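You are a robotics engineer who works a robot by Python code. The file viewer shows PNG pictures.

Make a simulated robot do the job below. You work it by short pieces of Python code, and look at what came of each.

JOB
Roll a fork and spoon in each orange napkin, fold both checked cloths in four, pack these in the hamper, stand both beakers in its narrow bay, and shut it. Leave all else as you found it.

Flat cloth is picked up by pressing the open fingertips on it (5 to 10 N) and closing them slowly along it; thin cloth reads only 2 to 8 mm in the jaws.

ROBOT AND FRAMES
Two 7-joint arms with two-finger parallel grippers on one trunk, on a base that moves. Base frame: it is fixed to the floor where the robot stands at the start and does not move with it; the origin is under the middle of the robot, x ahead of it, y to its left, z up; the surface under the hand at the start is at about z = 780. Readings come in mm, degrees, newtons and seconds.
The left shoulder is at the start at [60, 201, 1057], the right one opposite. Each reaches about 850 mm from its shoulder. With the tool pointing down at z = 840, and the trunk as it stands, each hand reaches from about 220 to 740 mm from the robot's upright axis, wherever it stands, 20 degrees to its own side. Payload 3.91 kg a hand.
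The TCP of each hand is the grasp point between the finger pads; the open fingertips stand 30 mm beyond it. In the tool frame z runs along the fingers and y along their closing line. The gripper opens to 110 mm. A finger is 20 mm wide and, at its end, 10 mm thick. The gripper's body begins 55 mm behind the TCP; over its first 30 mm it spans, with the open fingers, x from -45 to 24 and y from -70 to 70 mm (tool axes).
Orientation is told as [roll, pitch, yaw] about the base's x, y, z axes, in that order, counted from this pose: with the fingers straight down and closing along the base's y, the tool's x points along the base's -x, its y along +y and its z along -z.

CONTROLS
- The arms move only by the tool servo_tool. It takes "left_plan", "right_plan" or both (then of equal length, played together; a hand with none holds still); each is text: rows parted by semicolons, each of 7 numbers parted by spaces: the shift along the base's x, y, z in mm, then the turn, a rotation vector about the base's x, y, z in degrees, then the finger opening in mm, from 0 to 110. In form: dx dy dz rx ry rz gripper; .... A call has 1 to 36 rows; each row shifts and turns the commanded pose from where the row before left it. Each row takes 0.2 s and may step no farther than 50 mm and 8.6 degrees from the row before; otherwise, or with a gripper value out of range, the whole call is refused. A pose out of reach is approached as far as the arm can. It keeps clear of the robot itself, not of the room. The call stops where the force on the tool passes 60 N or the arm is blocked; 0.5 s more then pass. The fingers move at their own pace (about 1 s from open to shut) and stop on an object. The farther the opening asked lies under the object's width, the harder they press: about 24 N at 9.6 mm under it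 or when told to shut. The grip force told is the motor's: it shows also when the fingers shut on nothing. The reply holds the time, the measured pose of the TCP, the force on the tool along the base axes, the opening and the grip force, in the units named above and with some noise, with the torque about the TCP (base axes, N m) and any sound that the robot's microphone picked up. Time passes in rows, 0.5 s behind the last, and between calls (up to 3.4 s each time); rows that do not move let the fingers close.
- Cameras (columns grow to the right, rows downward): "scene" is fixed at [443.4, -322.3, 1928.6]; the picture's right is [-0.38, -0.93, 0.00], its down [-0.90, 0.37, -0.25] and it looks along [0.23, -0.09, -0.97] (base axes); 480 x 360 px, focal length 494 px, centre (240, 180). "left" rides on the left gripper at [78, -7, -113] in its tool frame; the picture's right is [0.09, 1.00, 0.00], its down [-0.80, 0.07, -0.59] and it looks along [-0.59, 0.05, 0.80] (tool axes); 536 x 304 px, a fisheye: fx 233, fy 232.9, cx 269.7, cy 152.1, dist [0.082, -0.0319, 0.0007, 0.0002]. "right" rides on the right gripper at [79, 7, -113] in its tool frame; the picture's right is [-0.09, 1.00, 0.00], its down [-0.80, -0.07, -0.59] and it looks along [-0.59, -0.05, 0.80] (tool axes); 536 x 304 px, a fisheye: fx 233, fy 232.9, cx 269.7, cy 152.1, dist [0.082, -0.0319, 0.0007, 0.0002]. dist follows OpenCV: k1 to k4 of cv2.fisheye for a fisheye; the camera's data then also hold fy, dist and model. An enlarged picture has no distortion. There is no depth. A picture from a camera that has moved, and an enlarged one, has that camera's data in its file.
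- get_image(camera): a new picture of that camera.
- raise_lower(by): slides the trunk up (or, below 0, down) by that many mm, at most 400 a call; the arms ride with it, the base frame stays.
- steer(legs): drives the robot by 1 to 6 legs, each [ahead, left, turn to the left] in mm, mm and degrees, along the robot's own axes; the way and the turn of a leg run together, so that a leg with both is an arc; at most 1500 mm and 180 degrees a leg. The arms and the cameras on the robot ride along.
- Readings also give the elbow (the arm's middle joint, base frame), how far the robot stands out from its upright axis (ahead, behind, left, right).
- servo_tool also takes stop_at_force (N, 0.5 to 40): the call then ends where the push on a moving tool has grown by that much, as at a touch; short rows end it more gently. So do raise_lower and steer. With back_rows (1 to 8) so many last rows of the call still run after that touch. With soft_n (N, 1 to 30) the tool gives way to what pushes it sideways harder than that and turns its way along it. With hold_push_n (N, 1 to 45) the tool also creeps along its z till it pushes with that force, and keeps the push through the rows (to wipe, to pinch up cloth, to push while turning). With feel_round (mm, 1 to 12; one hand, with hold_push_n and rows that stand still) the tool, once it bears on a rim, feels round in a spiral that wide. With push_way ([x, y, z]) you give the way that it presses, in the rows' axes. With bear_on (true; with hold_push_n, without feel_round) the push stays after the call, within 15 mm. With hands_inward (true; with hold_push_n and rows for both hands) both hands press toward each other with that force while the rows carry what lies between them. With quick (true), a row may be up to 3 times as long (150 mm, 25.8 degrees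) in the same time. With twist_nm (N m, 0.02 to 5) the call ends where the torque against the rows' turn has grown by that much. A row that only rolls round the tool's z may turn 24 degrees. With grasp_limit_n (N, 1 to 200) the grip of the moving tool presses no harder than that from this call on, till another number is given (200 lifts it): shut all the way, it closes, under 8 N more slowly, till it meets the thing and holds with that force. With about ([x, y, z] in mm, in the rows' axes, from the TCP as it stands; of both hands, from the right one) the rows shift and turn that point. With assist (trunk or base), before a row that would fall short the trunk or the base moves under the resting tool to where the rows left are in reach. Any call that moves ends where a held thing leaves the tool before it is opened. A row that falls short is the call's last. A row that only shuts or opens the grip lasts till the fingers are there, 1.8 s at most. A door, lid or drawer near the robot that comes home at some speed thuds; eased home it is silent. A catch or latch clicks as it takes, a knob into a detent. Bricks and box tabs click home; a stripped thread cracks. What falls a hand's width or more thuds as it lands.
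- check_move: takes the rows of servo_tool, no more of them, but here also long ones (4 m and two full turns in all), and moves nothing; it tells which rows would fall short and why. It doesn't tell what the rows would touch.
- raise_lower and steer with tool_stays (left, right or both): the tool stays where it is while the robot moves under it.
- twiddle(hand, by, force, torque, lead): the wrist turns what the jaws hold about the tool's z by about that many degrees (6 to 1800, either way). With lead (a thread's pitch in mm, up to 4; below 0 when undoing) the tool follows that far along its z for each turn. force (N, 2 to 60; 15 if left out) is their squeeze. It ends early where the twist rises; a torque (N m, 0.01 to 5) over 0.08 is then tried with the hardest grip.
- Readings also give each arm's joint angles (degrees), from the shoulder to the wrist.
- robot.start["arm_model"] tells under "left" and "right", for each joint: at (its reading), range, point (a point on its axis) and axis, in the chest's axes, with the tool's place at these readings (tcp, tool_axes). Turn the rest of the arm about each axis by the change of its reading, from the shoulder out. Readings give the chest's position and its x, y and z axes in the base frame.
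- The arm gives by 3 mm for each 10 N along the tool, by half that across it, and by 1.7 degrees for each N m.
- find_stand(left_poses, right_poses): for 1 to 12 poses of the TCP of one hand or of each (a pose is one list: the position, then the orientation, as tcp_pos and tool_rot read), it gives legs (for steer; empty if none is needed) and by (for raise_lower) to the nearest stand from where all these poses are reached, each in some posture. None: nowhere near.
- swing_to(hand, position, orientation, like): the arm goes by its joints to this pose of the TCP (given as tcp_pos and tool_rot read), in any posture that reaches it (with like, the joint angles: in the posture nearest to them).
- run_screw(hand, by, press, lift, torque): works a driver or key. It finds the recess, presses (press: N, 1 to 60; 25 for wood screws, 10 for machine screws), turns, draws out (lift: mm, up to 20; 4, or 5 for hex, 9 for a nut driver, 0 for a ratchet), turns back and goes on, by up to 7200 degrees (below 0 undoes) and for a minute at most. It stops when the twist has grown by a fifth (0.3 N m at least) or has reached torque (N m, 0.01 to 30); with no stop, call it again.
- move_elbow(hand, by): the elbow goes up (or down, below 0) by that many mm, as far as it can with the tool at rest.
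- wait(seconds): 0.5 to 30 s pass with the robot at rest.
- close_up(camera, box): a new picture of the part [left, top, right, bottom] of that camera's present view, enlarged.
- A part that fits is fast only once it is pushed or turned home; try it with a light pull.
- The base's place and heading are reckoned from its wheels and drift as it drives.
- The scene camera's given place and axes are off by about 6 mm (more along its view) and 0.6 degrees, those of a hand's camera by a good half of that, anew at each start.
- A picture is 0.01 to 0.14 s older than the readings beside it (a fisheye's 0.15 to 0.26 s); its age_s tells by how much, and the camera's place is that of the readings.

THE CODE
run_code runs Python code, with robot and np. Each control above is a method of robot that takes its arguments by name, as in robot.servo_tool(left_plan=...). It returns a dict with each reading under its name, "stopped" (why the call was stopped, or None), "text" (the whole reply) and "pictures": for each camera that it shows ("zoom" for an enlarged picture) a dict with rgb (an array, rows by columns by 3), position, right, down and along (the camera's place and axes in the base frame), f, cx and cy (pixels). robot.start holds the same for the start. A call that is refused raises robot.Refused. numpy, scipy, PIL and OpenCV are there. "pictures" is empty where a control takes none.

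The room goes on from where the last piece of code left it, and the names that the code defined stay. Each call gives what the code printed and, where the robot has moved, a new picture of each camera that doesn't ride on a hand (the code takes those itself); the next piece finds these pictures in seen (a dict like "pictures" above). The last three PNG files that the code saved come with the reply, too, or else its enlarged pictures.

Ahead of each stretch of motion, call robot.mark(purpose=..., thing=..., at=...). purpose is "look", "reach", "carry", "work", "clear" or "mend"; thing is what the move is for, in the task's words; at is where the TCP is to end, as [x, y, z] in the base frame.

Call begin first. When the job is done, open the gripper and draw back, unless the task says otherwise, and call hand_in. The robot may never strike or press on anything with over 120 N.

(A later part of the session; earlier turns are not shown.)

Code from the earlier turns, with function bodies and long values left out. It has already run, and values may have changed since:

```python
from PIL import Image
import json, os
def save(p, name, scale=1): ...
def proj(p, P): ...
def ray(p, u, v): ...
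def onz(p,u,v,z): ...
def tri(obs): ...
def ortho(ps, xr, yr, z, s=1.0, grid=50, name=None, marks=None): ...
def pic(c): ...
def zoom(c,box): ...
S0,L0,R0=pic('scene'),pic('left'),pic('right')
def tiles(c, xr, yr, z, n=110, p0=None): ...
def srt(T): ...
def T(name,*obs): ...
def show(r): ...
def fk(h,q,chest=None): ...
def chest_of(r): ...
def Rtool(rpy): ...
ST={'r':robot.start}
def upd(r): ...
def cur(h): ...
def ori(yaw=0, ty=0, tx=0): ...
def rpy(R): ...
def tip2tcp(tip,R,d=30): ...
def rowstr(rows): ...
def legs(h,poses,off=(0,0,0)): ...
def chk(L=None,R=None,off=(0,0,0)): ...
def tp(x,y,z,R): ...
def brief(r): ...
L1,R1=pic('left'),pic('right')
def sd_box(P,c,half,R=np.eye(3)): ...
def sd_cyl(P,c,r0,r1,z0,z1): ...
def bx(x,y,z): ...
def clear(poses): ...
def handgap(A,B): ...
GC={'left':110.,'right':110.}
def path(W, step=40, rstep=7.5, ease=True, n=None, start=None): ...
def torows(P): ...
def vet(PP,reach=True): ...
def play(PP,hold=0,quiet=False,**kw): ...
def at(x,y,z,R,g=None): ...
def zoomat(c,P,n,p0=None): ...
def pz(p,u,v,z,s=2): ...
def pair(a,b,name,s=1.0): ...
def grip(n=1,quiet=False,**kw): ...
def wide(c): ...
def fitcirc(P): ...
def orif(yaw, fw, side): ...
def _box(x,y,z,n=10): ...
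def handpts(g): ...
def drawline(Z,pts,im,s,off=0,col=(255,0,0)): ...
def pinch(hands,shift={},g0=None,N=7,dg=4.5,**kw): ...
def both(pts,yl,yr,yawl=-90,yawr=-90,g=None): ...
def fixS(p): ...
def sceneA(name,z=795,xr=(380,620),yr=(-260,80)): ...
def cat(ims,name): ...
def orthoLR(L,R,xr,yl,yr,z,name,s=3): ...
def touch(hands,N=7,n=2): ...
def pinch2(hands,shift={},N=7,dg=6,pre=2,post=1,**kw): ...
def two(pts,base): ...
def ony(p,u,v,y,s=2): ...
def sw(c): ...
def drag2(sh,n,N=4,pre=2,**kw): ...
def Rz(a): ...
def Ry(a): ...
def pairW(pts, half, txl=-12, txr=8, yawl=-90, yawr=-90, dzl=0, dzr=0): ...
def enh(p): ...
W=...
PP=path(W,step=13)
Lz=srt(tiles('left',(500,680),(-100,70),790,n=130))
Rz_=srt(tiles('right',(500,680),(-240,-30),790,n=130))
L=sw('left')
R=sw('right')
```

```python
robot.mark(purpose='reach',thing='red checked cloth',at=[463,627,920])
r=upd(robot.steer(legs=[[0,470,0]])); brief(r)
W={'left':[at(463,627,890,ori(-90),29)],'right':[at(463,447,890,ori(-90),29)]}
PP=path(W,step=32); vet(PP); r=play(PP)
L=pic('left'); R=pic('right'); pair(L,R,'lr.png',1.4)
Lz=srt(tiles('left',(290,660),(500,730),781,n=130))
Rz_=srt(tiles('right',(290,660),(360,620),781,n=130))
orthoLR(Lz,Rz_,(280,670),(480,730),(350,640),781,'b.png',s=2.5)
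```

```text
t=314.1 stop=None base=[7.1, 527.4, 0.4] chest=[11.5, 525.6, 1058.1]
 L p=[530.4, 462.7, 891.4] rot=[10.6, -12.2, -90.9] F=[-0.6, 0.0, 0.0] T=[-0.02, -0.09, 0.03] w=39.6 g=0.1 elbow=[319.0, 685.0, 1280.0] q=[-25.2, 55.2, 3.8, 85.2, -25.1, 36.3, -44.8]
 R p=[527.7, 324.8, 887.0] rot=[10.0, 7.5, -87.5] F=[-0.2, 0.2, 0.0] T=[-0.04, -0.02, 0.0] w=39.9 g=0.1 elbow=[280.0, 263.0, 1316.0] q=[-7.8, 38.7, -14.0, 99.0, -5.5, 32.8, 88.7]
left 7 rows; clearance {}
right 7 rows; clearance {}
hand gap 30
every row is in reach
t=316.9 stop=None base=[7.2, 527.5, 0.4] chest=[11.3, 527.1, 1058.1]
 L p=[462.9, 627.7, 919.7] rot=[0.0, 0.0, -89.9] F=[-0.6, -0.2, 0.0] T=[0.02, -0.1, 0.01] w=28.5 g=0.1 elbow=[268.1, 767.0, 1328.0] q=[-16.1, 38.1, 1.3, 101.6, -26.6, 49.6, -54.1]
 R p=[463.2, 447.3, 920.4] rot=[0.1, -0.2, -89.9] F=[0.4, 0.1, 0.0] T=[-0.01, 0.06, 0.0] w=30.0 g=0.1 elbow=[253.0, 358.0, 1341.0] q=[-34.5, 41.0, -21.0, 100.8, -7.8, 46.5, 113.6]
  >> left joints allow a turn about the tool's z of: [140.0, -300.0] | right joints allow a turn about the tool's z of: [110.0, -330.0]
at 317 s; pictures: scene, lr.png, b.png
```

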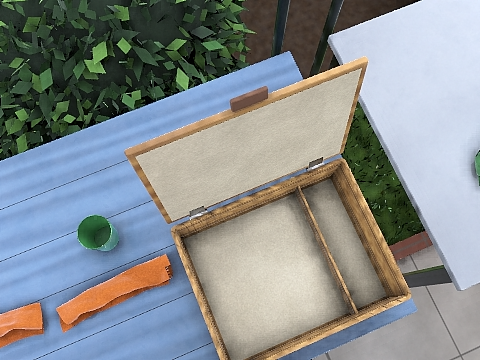

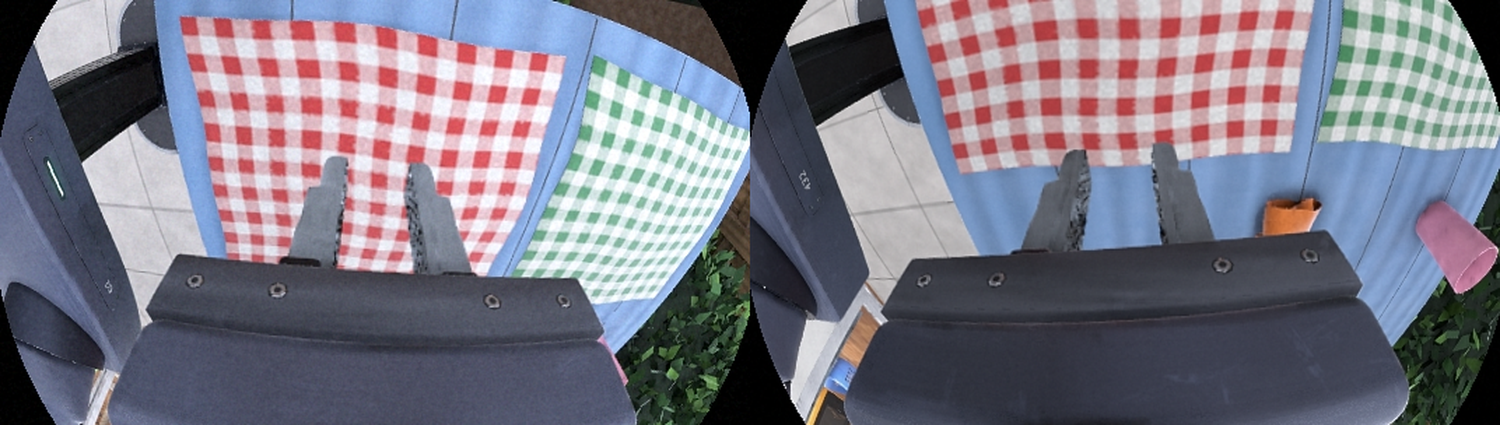

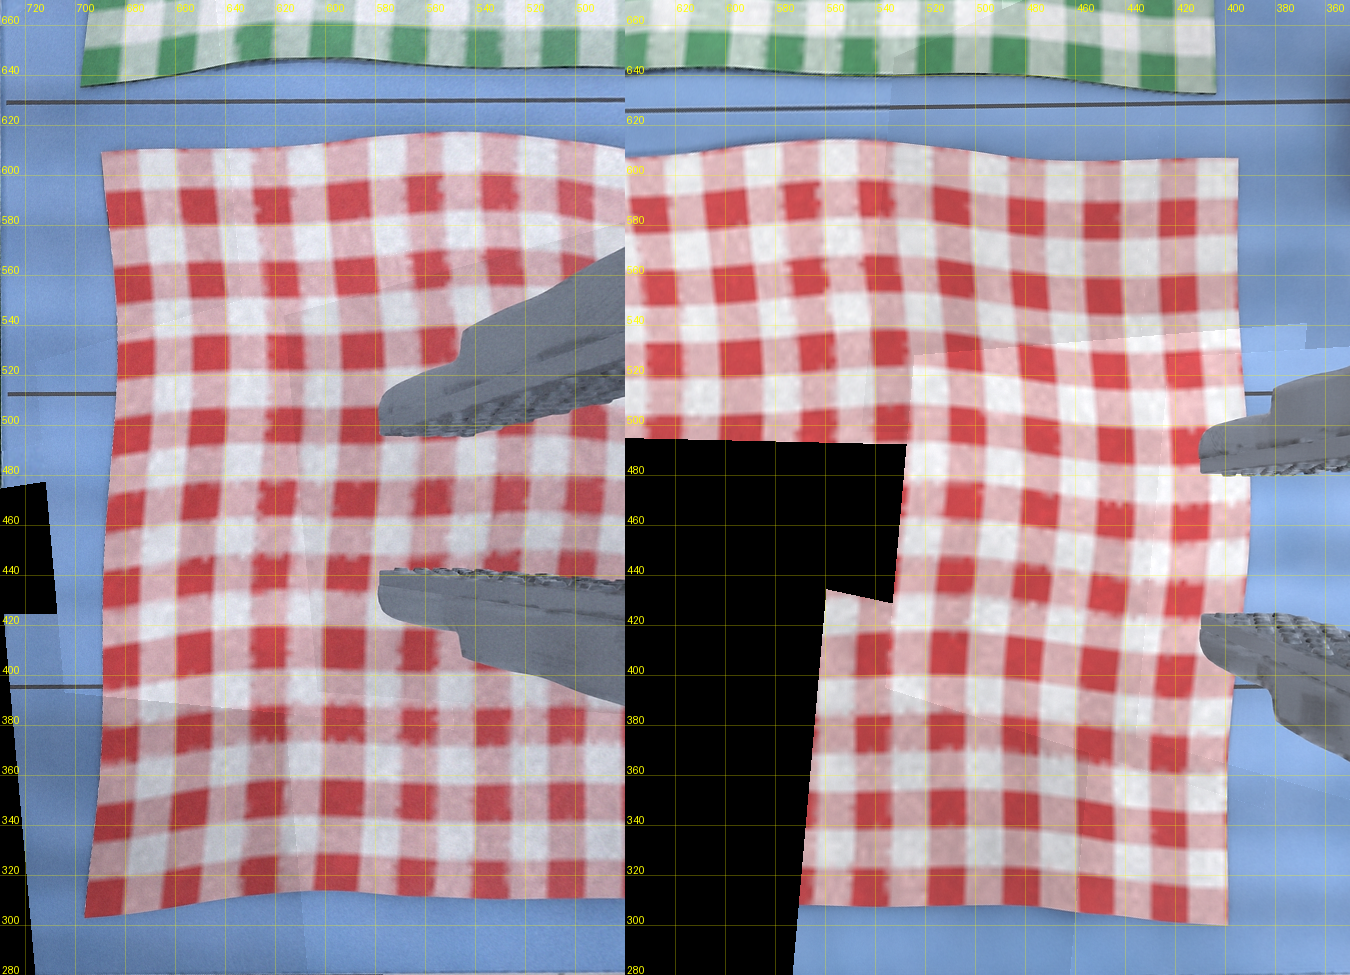

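```python
def pinch3(hands,shift={},N=7,n=4,pre=2,post=1,**kw):
    plans={}
    for h in hands:
        s=np.array(shift.get(h,(0,0,0)),float)
        rows=[[0]*6+[GC[h]]]*pre+[list(s/(n-1) if i<n-1 else 0*s)+[0,0,0,max(0,GC[h]*(1-(i+1)/n))] for i in range(n)]+[[0]*7]*post
        plans[h+'_plan']=rowstr(rows); GC[h]=0
    r=upd(robot.servo_tool(hold_push_n=N,**plans,**kw)); brief(r); return r
W={'left':[at(461.5,627,815,ori(-90),33),at(461.5,627,782.3,ori(-90),33)],'right':[at(458.5,449,815,ori(-91),33),at(458.5,449,782.3,ori(-92),33)]}
PP=path(W,step=24); vet(PP); r=play(PP)
L=wide('left'); R=wide('right'); pair(L,R,'lr0.png',1.0)
r=pinch3(['left','right'])
L=wide('left'); R=wide('right'); pair(L,R,'lr.png',1.0)
```

```text
left 6 rows; clearance {}
right 6 rows; clearance {}
hand gap 34
every row is in reach
t=318.4 stop=None base=[7.2, 527.5, 0.4] chest=[11.6, 527.1, 1058.1]
 L p=[461.1, 626.3, 812.2] rot=[-0.1, 0.0, -89.9] F=[-0.7, -0.5, -0.1] T=[0.06, -0.12, 0.02] w=32.7 g=0.0 elbow=[325.0, 739.0, 1277.0] q=[-14.6, 51.9, -3.1, 102.7, -31.8, 34.0, -49.8]
 R p=[458.5, 449.3, 811.6] rot=[-0.2, 0.0, -92.2] F=[-0.2, 0.0, 0.3] T=[-0.03, -0.02, 0.0] w=33.0 g=0.1 elbow=[311.0, 390.0, 1287.0] q=[-29.7, 55.1, -20.2, 102.4, -5.2, 30.4, 114.0]
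  >> left joints allow a turn about the tool's z of: [140.0, -300.0] | right joints allow a turn about the tool's z of: [110.0, -330.0]
t=321.0 stop=None base=[7.2, 527.5, 0.4] chest=[10.8, 527.0, 1058.1]
 L p=[462.0, 626.4, 811.5] rot=[0.2, -0.3, -90.0] F=[-1.0, -0.4, 6.8] T=[-0.04, -0.08, 0.02] w=2.1 g=23.8 elbow=[326.0, 740.0, 1276.0] q=[-14.3, 52.1, -3.0, 102.6, -31.8, 33.6, -50.0]
 R p=[458.1, 449.2, 811.3] rot=[0.1, 0.3, -92.1] F=[-0.2, 0.5, 6.8] T=[-0.05, 0.02, 0.0] w=2.1 g=23.8 elbow=[311.0, 389.0, 1287.0] q=[-29.6, 55.1, -20.2, 102.6, -5.1, 29.9, 113.9]
  >> left joints allow a turn about the tool's z of: [150.0, -300.0] | right joints allow a turn about the tool's z of: [110.0, -330.0]
at 321 s; pictures: scene, lr0.png, lr.png
```

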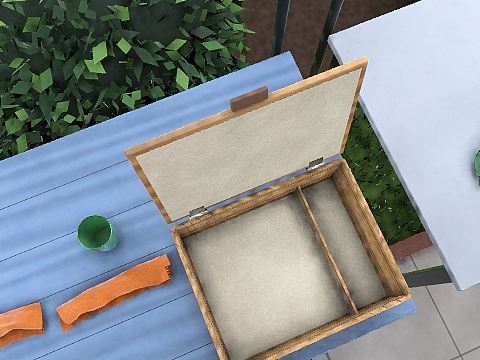

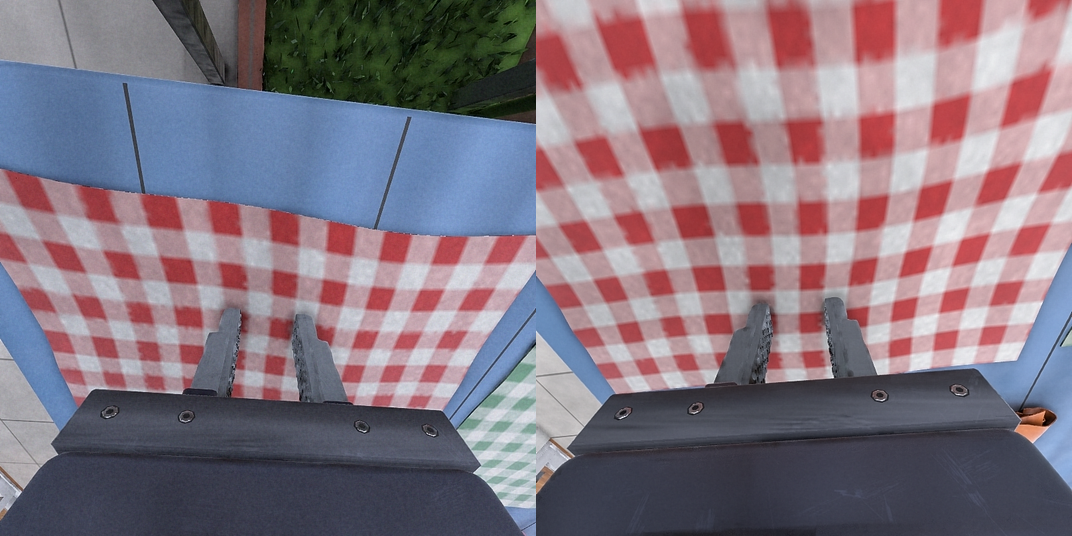

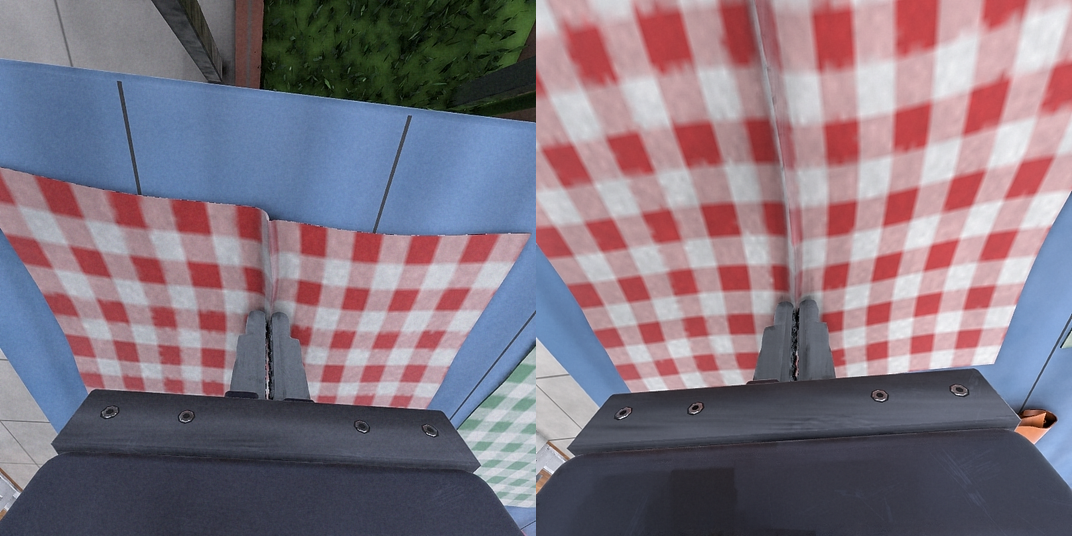

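```python
robot.mark(purpose='work',thing='red checked cloth: first fold',at=[375,626,972])
PP=path(both([(452,830,0),(415,900,-3),(378,942,-8)],626.4,449.2),step=26); vet(PP); r=play(PP)
L=sw('left'); R=sw('right'); pair(L,R,'lr.png',1.3)
```

```text
left 9 rows; clearance {}
right 9 rows; clearance {}
hand gap 33
every row is in reach
t=323.3 stop=None base=[7.2, 527.5, 0.4] chest=[10.8, 527.1, 1058.1]
 L p=[381.0, 626.6, 969.5] rot=[-8.3, 0.2, -90.1] F=[-0.1, -0.2, -0.2] T=[-0.07, -0.04, 0.02] w=2.1 g=24.2 elbow=[215.0, 788.0, 1357.0] q=[-17.9, 27.4, 5.3, 109.8, -20.3, 60.6, -53.3]
 R p=[381.9, 449.6, 969.0] rot=[-8.3, -0.3, -90.1] F=[0.0, 0.7, -0.5] T=[-0.03, 0.0, -0.01] w=2.1 g=24.3 elbow=[198.0, 335.0, 1371.0] q=[-42.1, 30.6, -22.6, 108.8, -5.1, 57.9, 116.1]
  >> left joints allow a turn about the tool's z of: [160.0, -300.0] | right joints allow a turn about the tool's z of: [120.0, -340.0]
at 323 s; pictures: scene, lr.png
```

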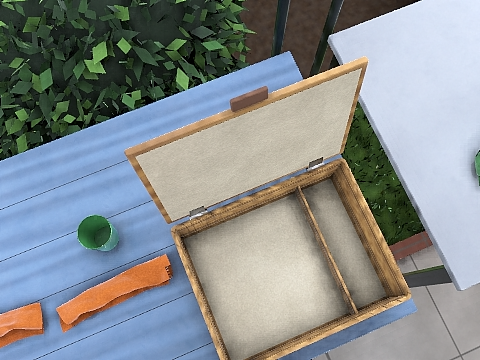

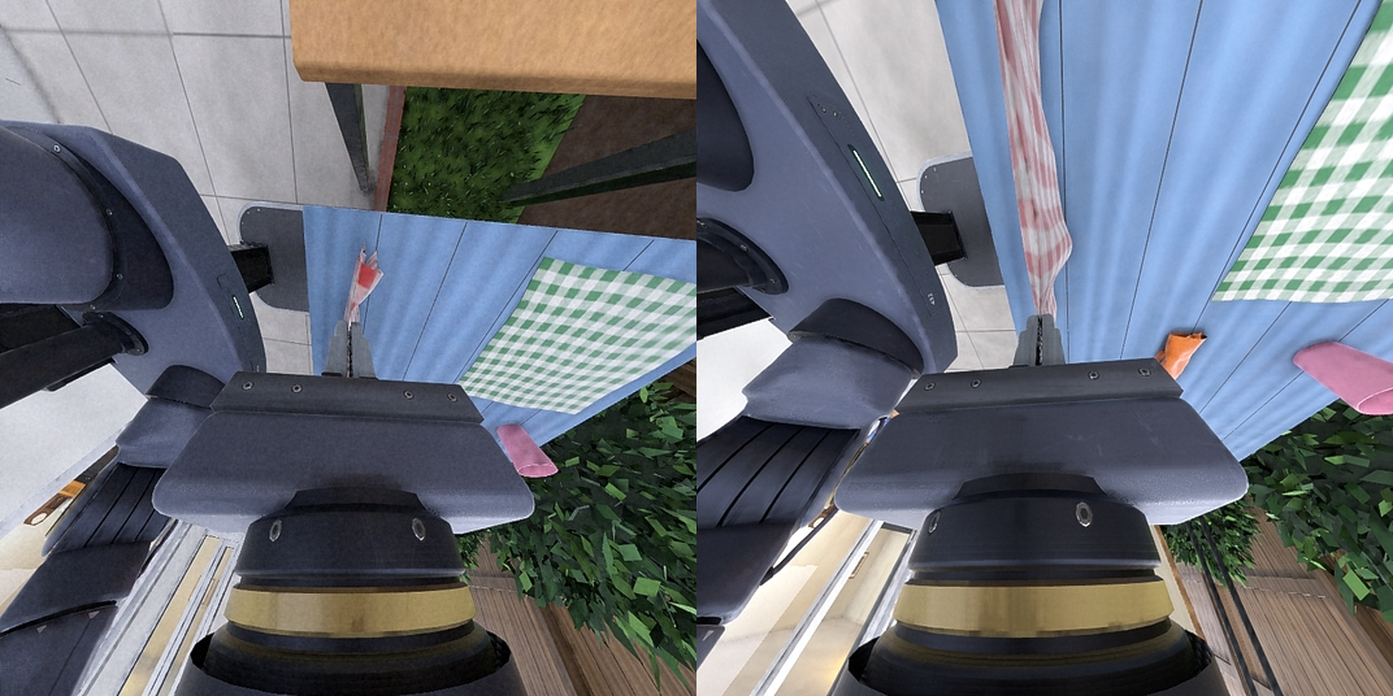

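```python
robot.mark(purpose='work',thing='red checked cloth: lay down the first fold',at=[578,626,820])
PP=path(both([(397,931,-11),(432,906,-15),(477,869,-19),(522,827,-22),(554,801,-24),(567,792,-25)],626.4,449.2),step=22); vet(PP); r=play(PP)
Lz=srt(tiles('left',(380,640),(500,730),783,n=130))
Rz_=srt(tiles('right',(380,640),(360,620),783,n=130))
orthoLR(Lz,Rz_,(380,640),(520,730),(350,600),783,'b.png',s=2.5)
L=sw('left'); R=sw('right'); pair(L,R,'lr.png',1.3)
```

```text
left 13 rows; clearance {}
right 13 rows; clearance {}
hand gap 32
every row is in reach
t=326.6 stop=None base=[7.2, 527.5, 0.4] chest=[12.4, 527.1, 1058.1]
 L p=[580.0, 626.2, 818.5] rot=[-24.7, 0.1, -90.2] F=[-0.5, -0.2, -0.2] T=[-0.05, -0.08, 0.03] w=2.1 g=24.1 elbow=[396.0, 719.0, 1139.0] q=[-6.7, 77.6, 3.4, 42.7, -18.1, 88.2, -72.7]
 R p=[579.7, 448.8, 819.5] rot=[-24.8, 0.2, -89.9] F=[0.1, 0.5, -0.1] T=[-0.01, 0.01, 0.01] w=2.1 g=24.9 elbow=[390.0, 388.0, 1148.0] q=[-15.2, 79.2, -17.9, 42.0, 2.9, 87.5, 101.0]
  >> left joints allow a turn about the tool's z of: [110.0, -260.0] | right joints allow a turn about the tool's z of: [80.0, -290.0]
at 327 s; pictures: scene, b.png, lr.png
```

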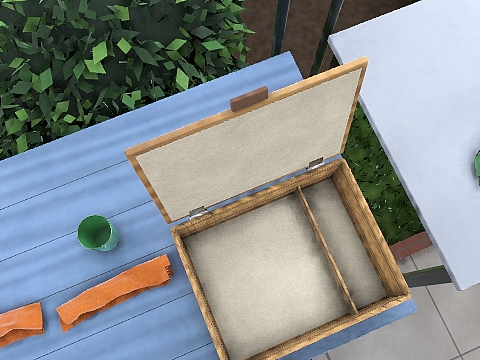

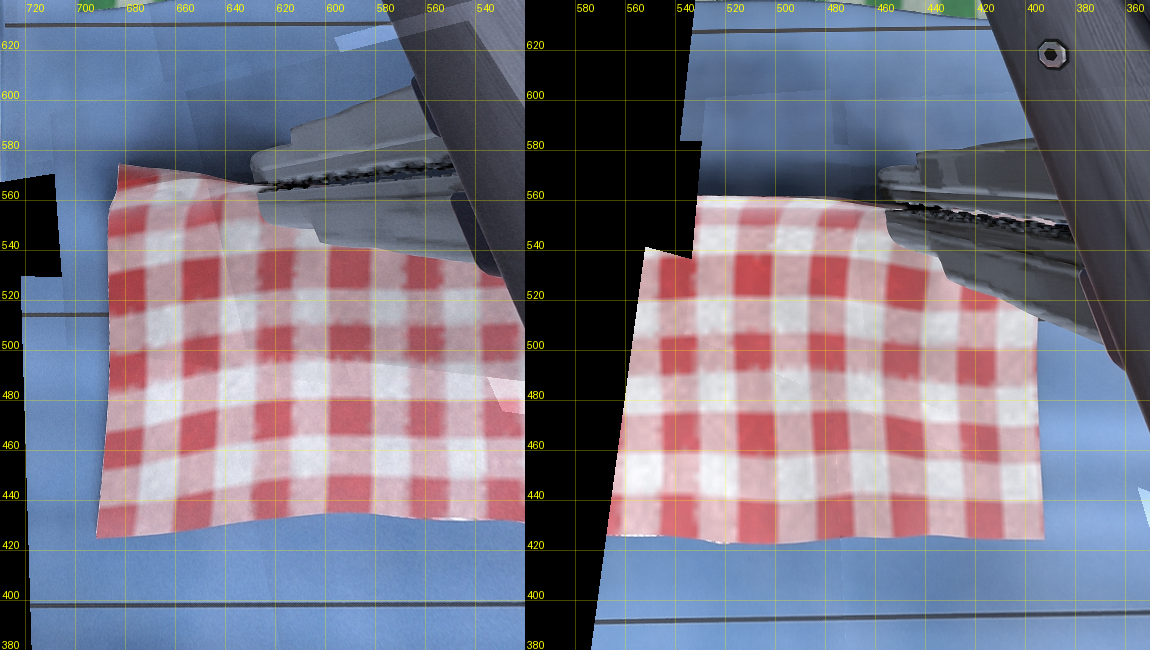

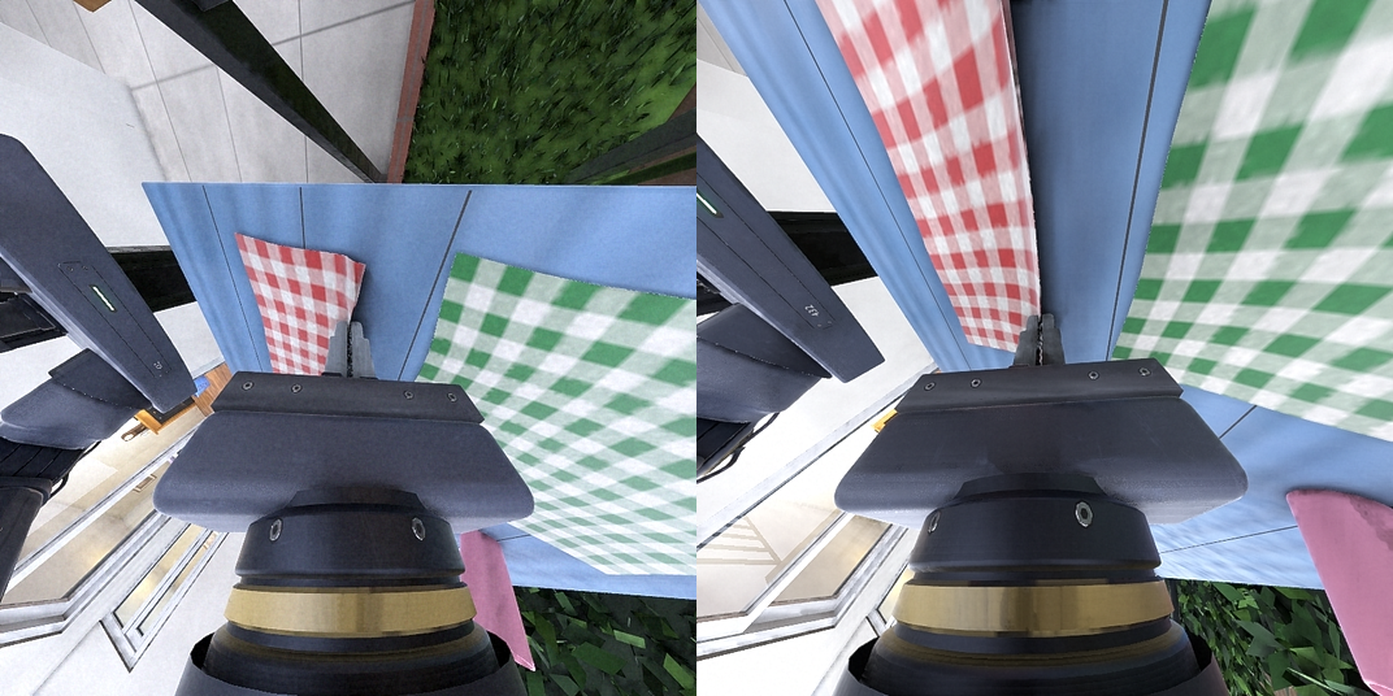

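```python
robot.mark(purpose='clear',thing='red checked cloth',at=[590,626,840])
r=grip(1,quiet=True,left=14,right=14)
robot.mark(purpose='reach',thing='middle of the once-folded red cloth',at=[557,540,885])
W={'left':[at(581,626.4,799,ori(-90,-23),18),at(592,620,830,ori(-105,-12),24),at(580,585,855,ori(-150,-3),30),at(557,540,855,ori(-180,-2),33)],
   'right':[at(581,449.2,799,ori(-90,-23),18),at(570,452,832,ori(-78,-12),24),at(475,490,855,ori(-30,0),30),at(451,540,855,ori(0,2),33)]}
PP=path(W,step=30,rstep=8.2); vet(PP)
print([round(handgap([a],[b])) for a,b in zip(PP['left'],PP['right'])])
```

```text
left 14 rows; clearance {}
right 14 rows; clearance {}
hand gap 0
every row is in reach
[32, 33, 27, 24, 24, 33, 40, 37, 38, 32, 27, 23, 14, 11, 0]
at 328 s; pictures: scene
```

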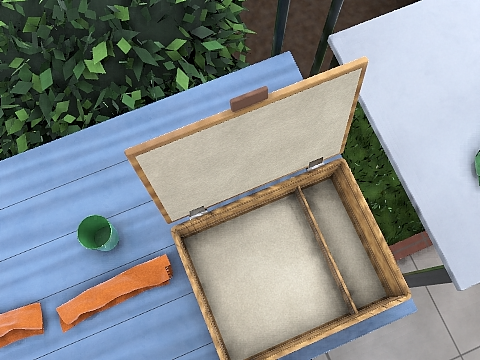

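```python
for sp in (106,112,118,124):
    for t in (0,2,4,6):
        a=at(504+sp/2,540,790,ori(-180,-t),33); b=at(504-sp/2,540,790,ori(0,t),33)
        print(sp,t,round(handgap([a],[b])),end=' | ')
    print()
```

```text
106 0 5 | 106 2 0 | 106 4 13 | 106 6 27 | 
112 0 1 | 112 2 6 | 112 4 19 | 112 6 33 | 
118 0 2 | 118 2 12 | 118 4 25 | 118 6 39 | 
124 0 4 | 124 2 18 | 124 4 31 | 124 6 45 |
at 328 s; pictures: none, as the robot has not moved
```

```python
W={'left':[at(581,626.4,799,ori(-90,-23),18),at(592,620,830,ori(-105,-13),24),at(580,585,855,ori(-150,-6),30),at(557,540,850,ori(-180,-4.2),33)],
   'right':[at(581,449.2,799,ori(-90,-23),18),at(570,452,832,ori(-78,-12),24),at(475,490,855,ori(-30,1),30),at(451,540,850,ori(0,4.2),33)]}
PP=path(W,step=30,rstep=8.2); vet(PP); r=play(PP)
Lz=srt(tiles('left',(400,620),(370,710),783,n=130))
Rz_=srt(tiles('right',(400,620),(370,710),783,n=130))
ortho(Lz,(490,610),(370,710),782,3,grid=20,name='_a.png'); ortho(Rz_,(400,520),(370,710),782,3,grid=20,name='_b.png')
def vcat(ims,name):
    ims=[Image.open(i).copy() for i in ims]
    o=Image.new('RGB',(max(i.width for i in ims),sum(i.height for i in ims))); y=0
    for i in ims: o.paste(i,(0,y)); y+=i.height
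    o.save(name)
vcat(['_a.png','_b.png'],'b.png'); os.remove('_a.png'); os.remove('_b.png')
L=pic('left'); R=pic('right'); pair(L,R,'lr.png',1.4)
```

```text
left 14 rows; clearance {}
right 14 rows; clearance {}
hand gap 15
every row is in reach
t=330.8 stop=None base=[7.2, 527.5, 0.4] chest=[11.7, 527.1, 1058.4]
 L p=[559.4, 540.7, 879.4] rot=[-0.1, -4.2, 179.9] F=[-0.5, 0.1, -0.2] T=[-0.01, -0.07, 0.01] w=32.1 g=0.1 elbow=[365.0, 731.0, 1220.0] q=[-10.4, 63.3, 19.1, 68.2, -37.5, 67.5, -138.5]
 R p=[448.8, 540.1, 880.1] rot=[-0.1, -3.9, -0.1] F=[-0.1, 0.0, -0.1] T=[-0.01, -0.01, 0.0] w=30.9 g=0.2 elbow=[286.0, 383.0, 1312.0] q=[-32.8, 49.6, -4.0, 99.3, -25.6, 40.8, 50.7]
  >> left joints allow a turn about the tool's z of: [40.0, -160.0] | right joints allow a turn about the tool's z of: [160.0, -170.0]
at 331 s; pictures: scene, b.png, lr.png
```

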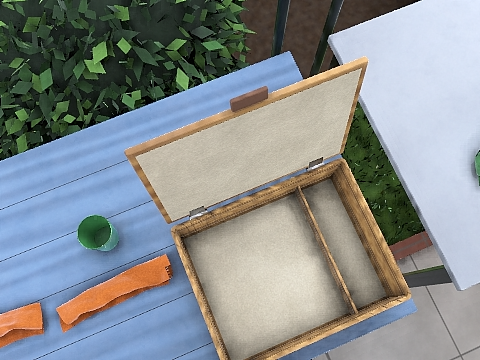

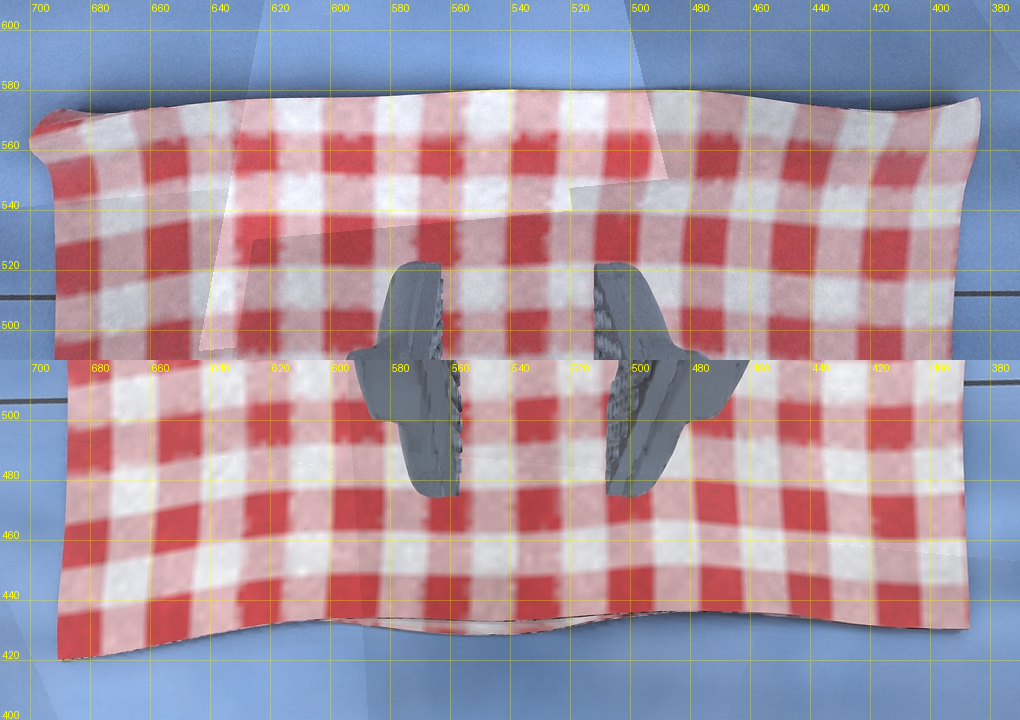

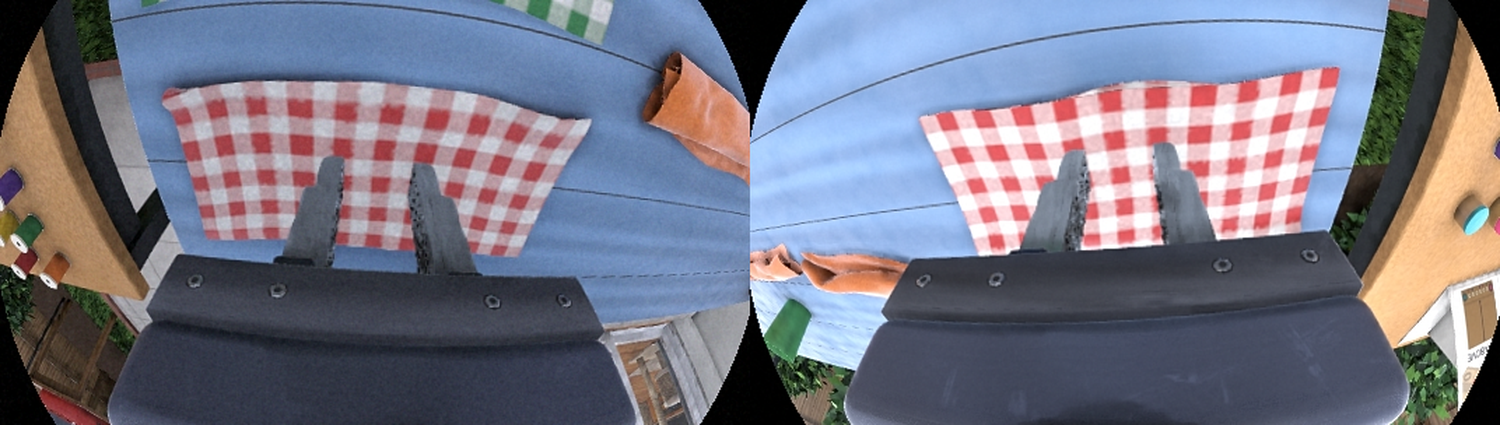

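```python
W={'left':[at(561,542,812,ori(-180,-4.2),38),at(561,542,783.8,ori(-180,-4.2),38)],'right':[at(455,542,812,ori(0,4.2),38),at(455,542,783.8,ori(0,4.2),38)]}
PP=path(W,step=20); vet(PP); r=play(PP,quiet=True)
r=pinch3(['left','right'],N=8,n=5)
L=wide('left'); R=wide('right'); pair(L,R,'lr.png',1.0)
a=zoomat('left',[575,542,790],80); b=zoomat('right',[440,542,790],80); pair(a,b,'z.png',1.0)
```

```text
left 5 rows; clearance {}
right 5 rows; clearance {}
hand gap 14
every row is in reach
t=334.5 stop=None base=[7.2, 527.5, 0.4] chest=[10.8, 527.0, 1058.5]
 L p=[563.1, 541.1, 812.6] rot=[0.3, -4.2, 179.9] F=[-0.3, -0.4, 7.7] T=[-0.04, -0.12, 0.01] w=2.1 g=24.1 elbow=[383.0, 724.0, 1182.0] q=[-8.8, 70.4, 17.2, 66.7, -39.6, 61.3, -138.7]
 R p=[453.5, 542.0, 813.2] rot=[0.2, -4.5, -0.1] F=[-0.2, 0.2, 9.3] T=[-0.06, 0.0, 0.0] w=3.9 g=17.4 elbow=[315.0, 411.0, 1275.0] q=[-32.0, 58.9, -6.7, 98.2, -27.5, 31.4, 52.4]
  >> left joints allow a turn about the tool's z of: [40.0, -160.0] | right joints allow a turn about the tool's z of: [150.0, -170.0]
at 335 s; pictures: scene, lr.png, z.png
```

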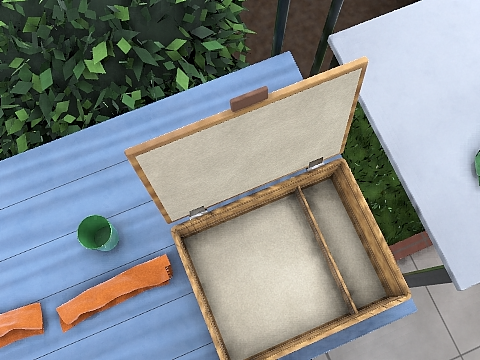

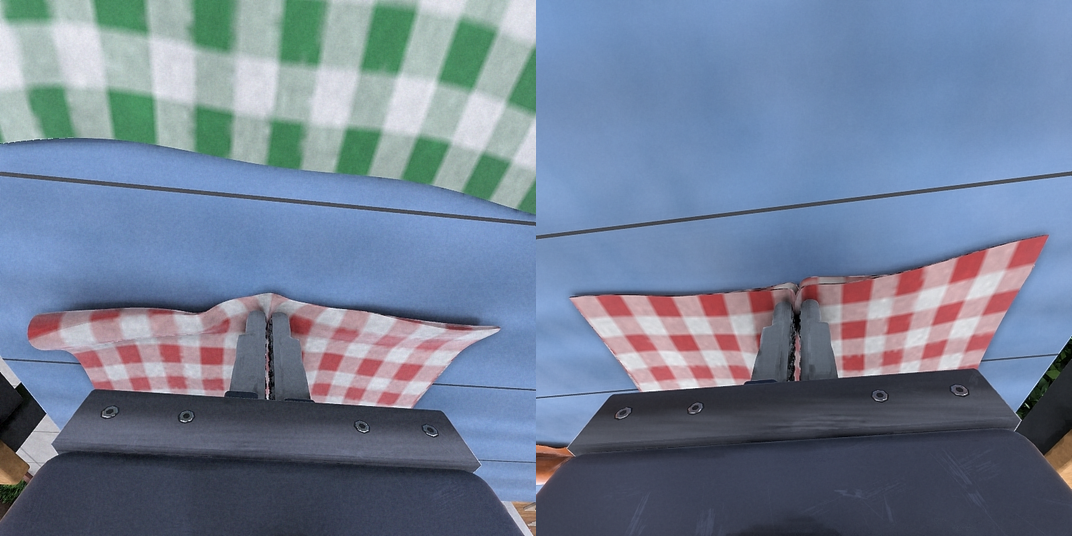

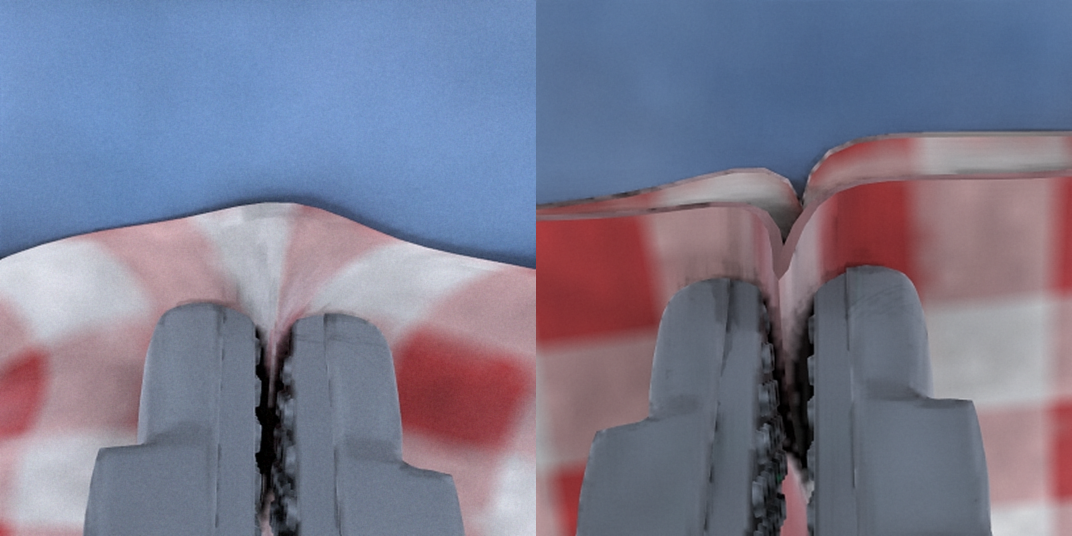

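```python
MK=dict(txl=-4.2,txr=4.2,yawl=-90,yawr=90)
W=pairW([(508,542,850,-90,0),(503,536,915,-87,0),(478,500,946,-70,0),(420,420,950,-42,-2),(350,330,950,-12,-6),(315,292,948,0,-8)],53,**MK)
PP=path(W,step=34,rstep=8); vet(PP)
W2=pairW([(332,292,934,0,-11),(365,292,908,0,-14),(405,292,871,0,-17),(445,292,829,0,-19),(472,292,803,0,-20),(484,292,794,0,-21)],53,**MK)
PP2=path(W2,step=22,start={h:PP[h][-1] for h in PP})
PA={h:PP[h]+PP2[h][1:] for h in PP}; vet(PA)
```

```text
left 17 rows; clearance {}
right 17 rows; clearance {}
hand gap 14
every row is in reach
left 29 rows; clearance {}
right 29 rows; clearance {}
hand gap 14
every row is in reach
at 335 s; pictures: scene
```

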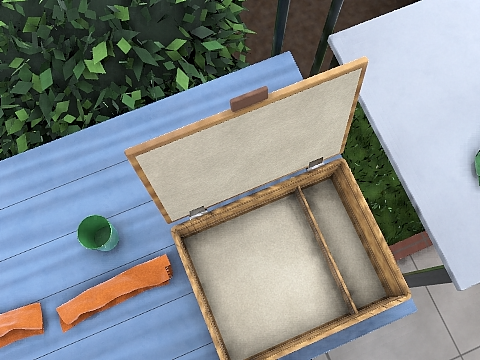

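```python
robot.mark(purpose='work',thing='red checked cloth: second fold',at=[319,349,977])
r=play(PP)
L=sw('left'); R=sw('right'); pair(L,R,'lr.png',1.3)
L=wide('left'); R=wide('right'); pair(L,R,'lr2.png',1.0)
```

```text
t=338.3 stop=None base=[7.2, 527.5, 0.4] chest=[10.4, 525.6, 1058.4]
 L p=[318.9, 346.4, 974.1] rot=[-8.2, -4.4, -89.1] F=[-0.2, -1.6, -0.2] T=[-0.04, -0.01, -0.01] w=2.1 g=24.0 elbow=[244.0, 619.0, 1325.0] q=[-48.0, 51.1, 9.6, 86.4, -10.8, 60.9, -26.3]
 R p=[318.5, 235.5, 974.8] rot=[7.9, -4.1, 89.4] F=[0.0, 1.9, -0.5] T=[0.0, 0.0, -0.03] w=3.6 g=16.8 elbow=[101.0, 204.0, 1372.0] q=[13.9, 5.3, 2.1, 121.8, -20.2, 59.1, -88.4]
  >> left joints allow a turn about the tool's z of: [170.0, -160.0] | right joints allow a turn about the tool's z of: [160.0, -80.0]
at 339 s; pictures: scene, lr.png, lr2.png
```

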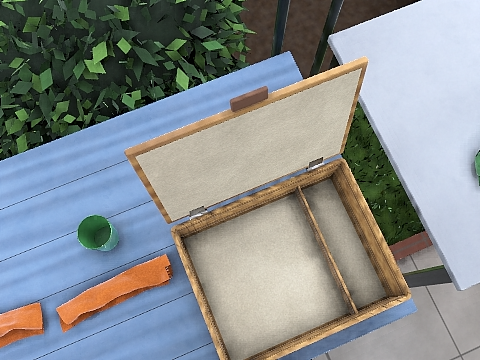

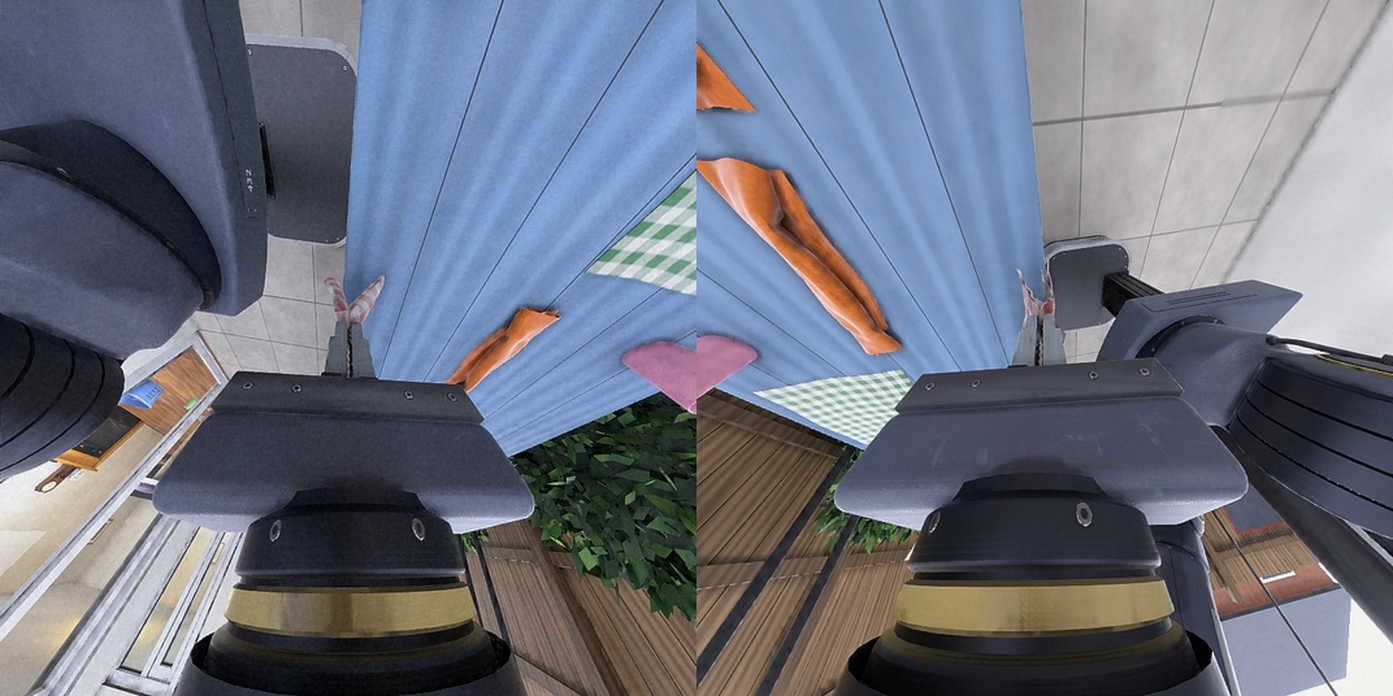

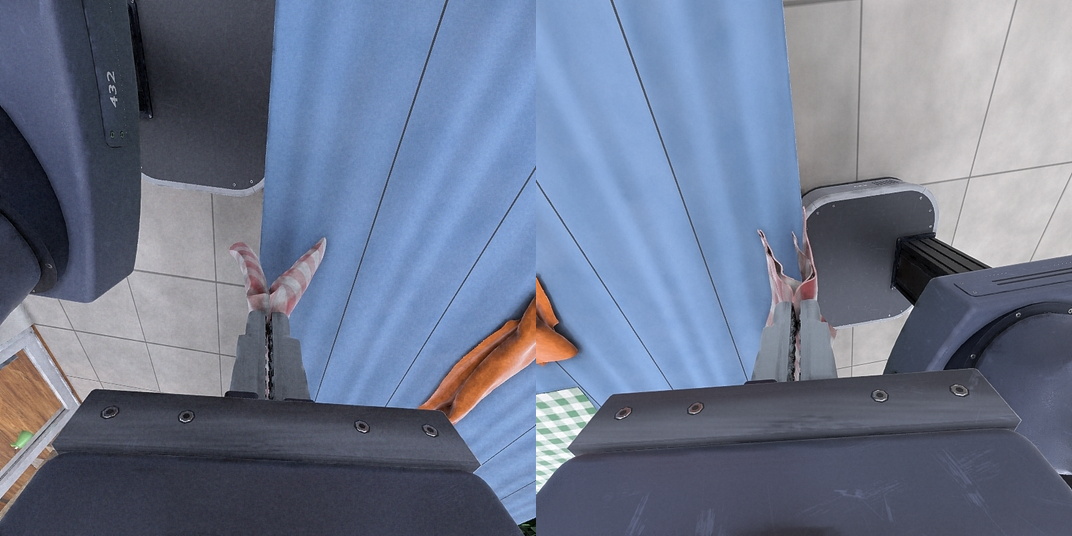

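```python
robot.mark(purpose='work',thing='red checked cloth: lay down the second fold',at=[505,347,822])
W2=pairW([(330,292,933,0,-18),(352,292,916,0,-24),(385,292,898,0,-24),(425,292,863,0,-23),(462,292,823,0,-22),(484,292,801,0,-21),(494,292,795,0,-21)],53,**MK)
PP2=path(W2,step=20); vet(PP2); r=play(PP2)
Lz=srt(tiles('left',(320,540),(200,400),783,n=130))
Rz_=srt(tiles('right',(320,540),(200,400),783,n=130))
orthoLR(Lz,Rz_,(320,540),(250,400),(180,330),784,'b.png',s=3.5)
L=wide('left'); R=wide('right'); pair(L,R,'lr.png',1.0)
```

```text
left 14 rows; clearance {}
right 14 rows; clearance {}
hand gap 15
every row is in reach
t=342.5 stop=None base=[7.2, 527.5, 0.4] chest=[12.0, 525.5, 1058.4]
 L p=[504.9, 347.5, 823.0] rot=[-21.3, -3.9, -88.5] F=[-0.8, -2.2, 0.4] T=[-0.04, -0.09, 0.03] w=2.1 g=23.9 elbow=[359.0, 565.0, 1113.0] q=[-30.9, 90.9, 8.7, 30.5, -9.7, 84.9, -50.0]
 R p=[505.5, 236.9, 822.4] rot=[21.3, -3.7, 88.5] F=[-0.8, 2.1, -0.2] T=[0.03, -0.06, -0.04] w=3.6 g=16.5 elbow=[341.0, 200.0, 1218.0] q=[13.5, 55.2, 1.5, 74.2, -21.4, 70.3, -86.7]
  >> left joints allow a turn about the tool's z of: [130.0, -150.0] | right joints allow a turn about the tool's z of: [160.0, -100.0]
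at 343 s; pictures: scene, b.png, lr.png
```

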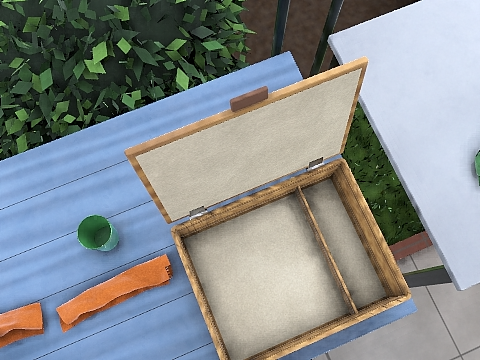

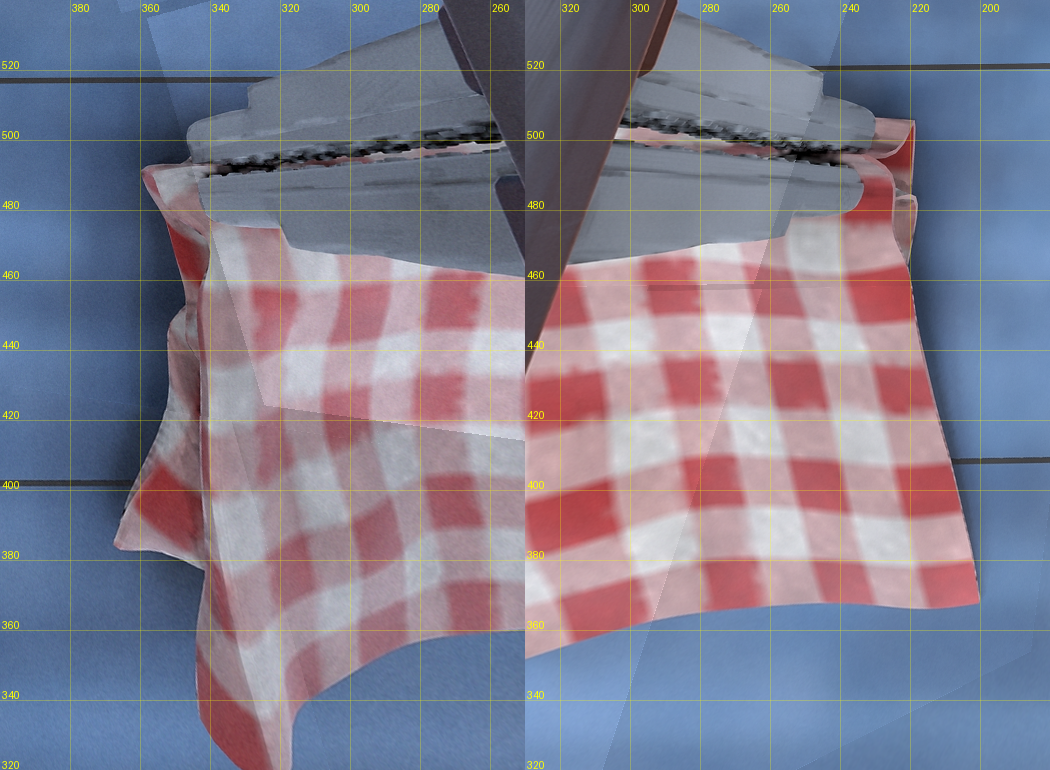

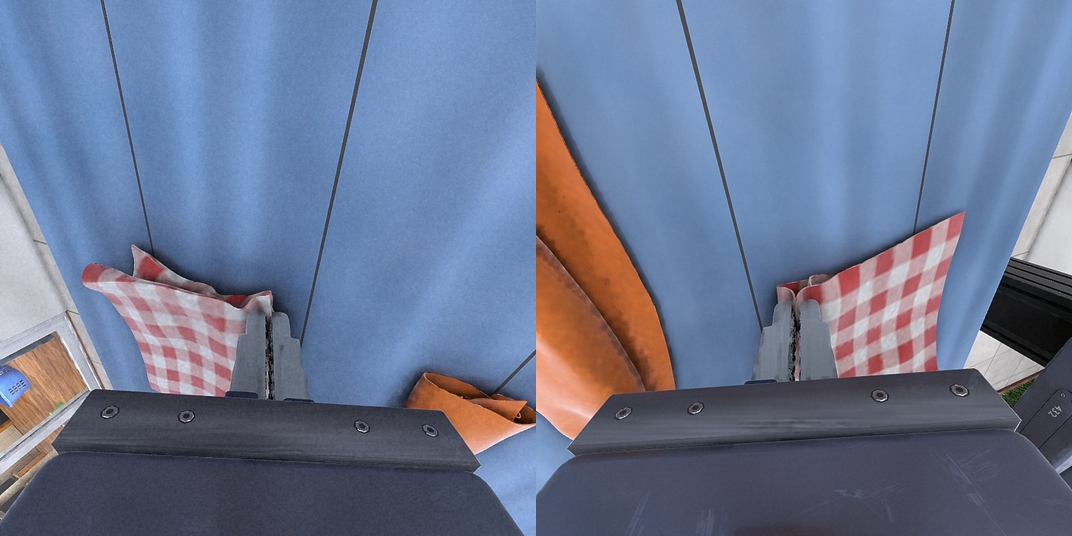

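```python
W2=pairW([(522,292,793,0,-13)],53,**MK)
PP2=path(W2,step=10); vet(PP2); r=play(PP2)
Lz=srt(tiles('left',(320,560),(200,400),783,n=130))
Rz_=srt(tiles('right',(320,560),(200,400),783,n=130))
orthoLR(Lz,Rz_,(340,560),(250,400),(180,330),784,'b.png',s=3.5)
a=zoomat('left',[450,360,790],170); b=zoomat('right',[450,215,790],170); pair(a,b,'z.png',1.3)
```

```text
left 4 rows; clearance {}
right 4 rows; clearance {}
hand gap 14
every row is in reach
t=343.8 stop=None base=[7.2, 527.5, 0.4] chest=[11.8, 525.5, 1058.4]
 L p=[528.7, 346.8, 822.5] rot=[-12.8, -4.0, -89.0] F=[-0.9, -1.7, 0.3] T=[-0.05, -0.05, 0.03] w=2.1 g=24.3 elbow=[356.0, 564.0, 1125.0] q=[-31.9, 89.1, 6.4, 33.0, -12.6, 77.8, -49.6]
 R p=[528.3, 236.5, 822.2] rot=[12.9, -4.1, 89.2] F=[-0.2, 1.9, 0.0] T=[0.05, 0.03, -0.02] w=3.6 g=17.2 elbow=[335.0, 197.0, 1225.0] q=[13.9, 53.5, 2.2, 76.0, -22.4, 62.1, -86.9]
  >> left joints allow a turn about the tool's z of: [130.0, -160.0] | right joints allow a turn about the tool's z of: [160.0, -100.0]
at 344 s; pictures: scene, b.png, z.png
```

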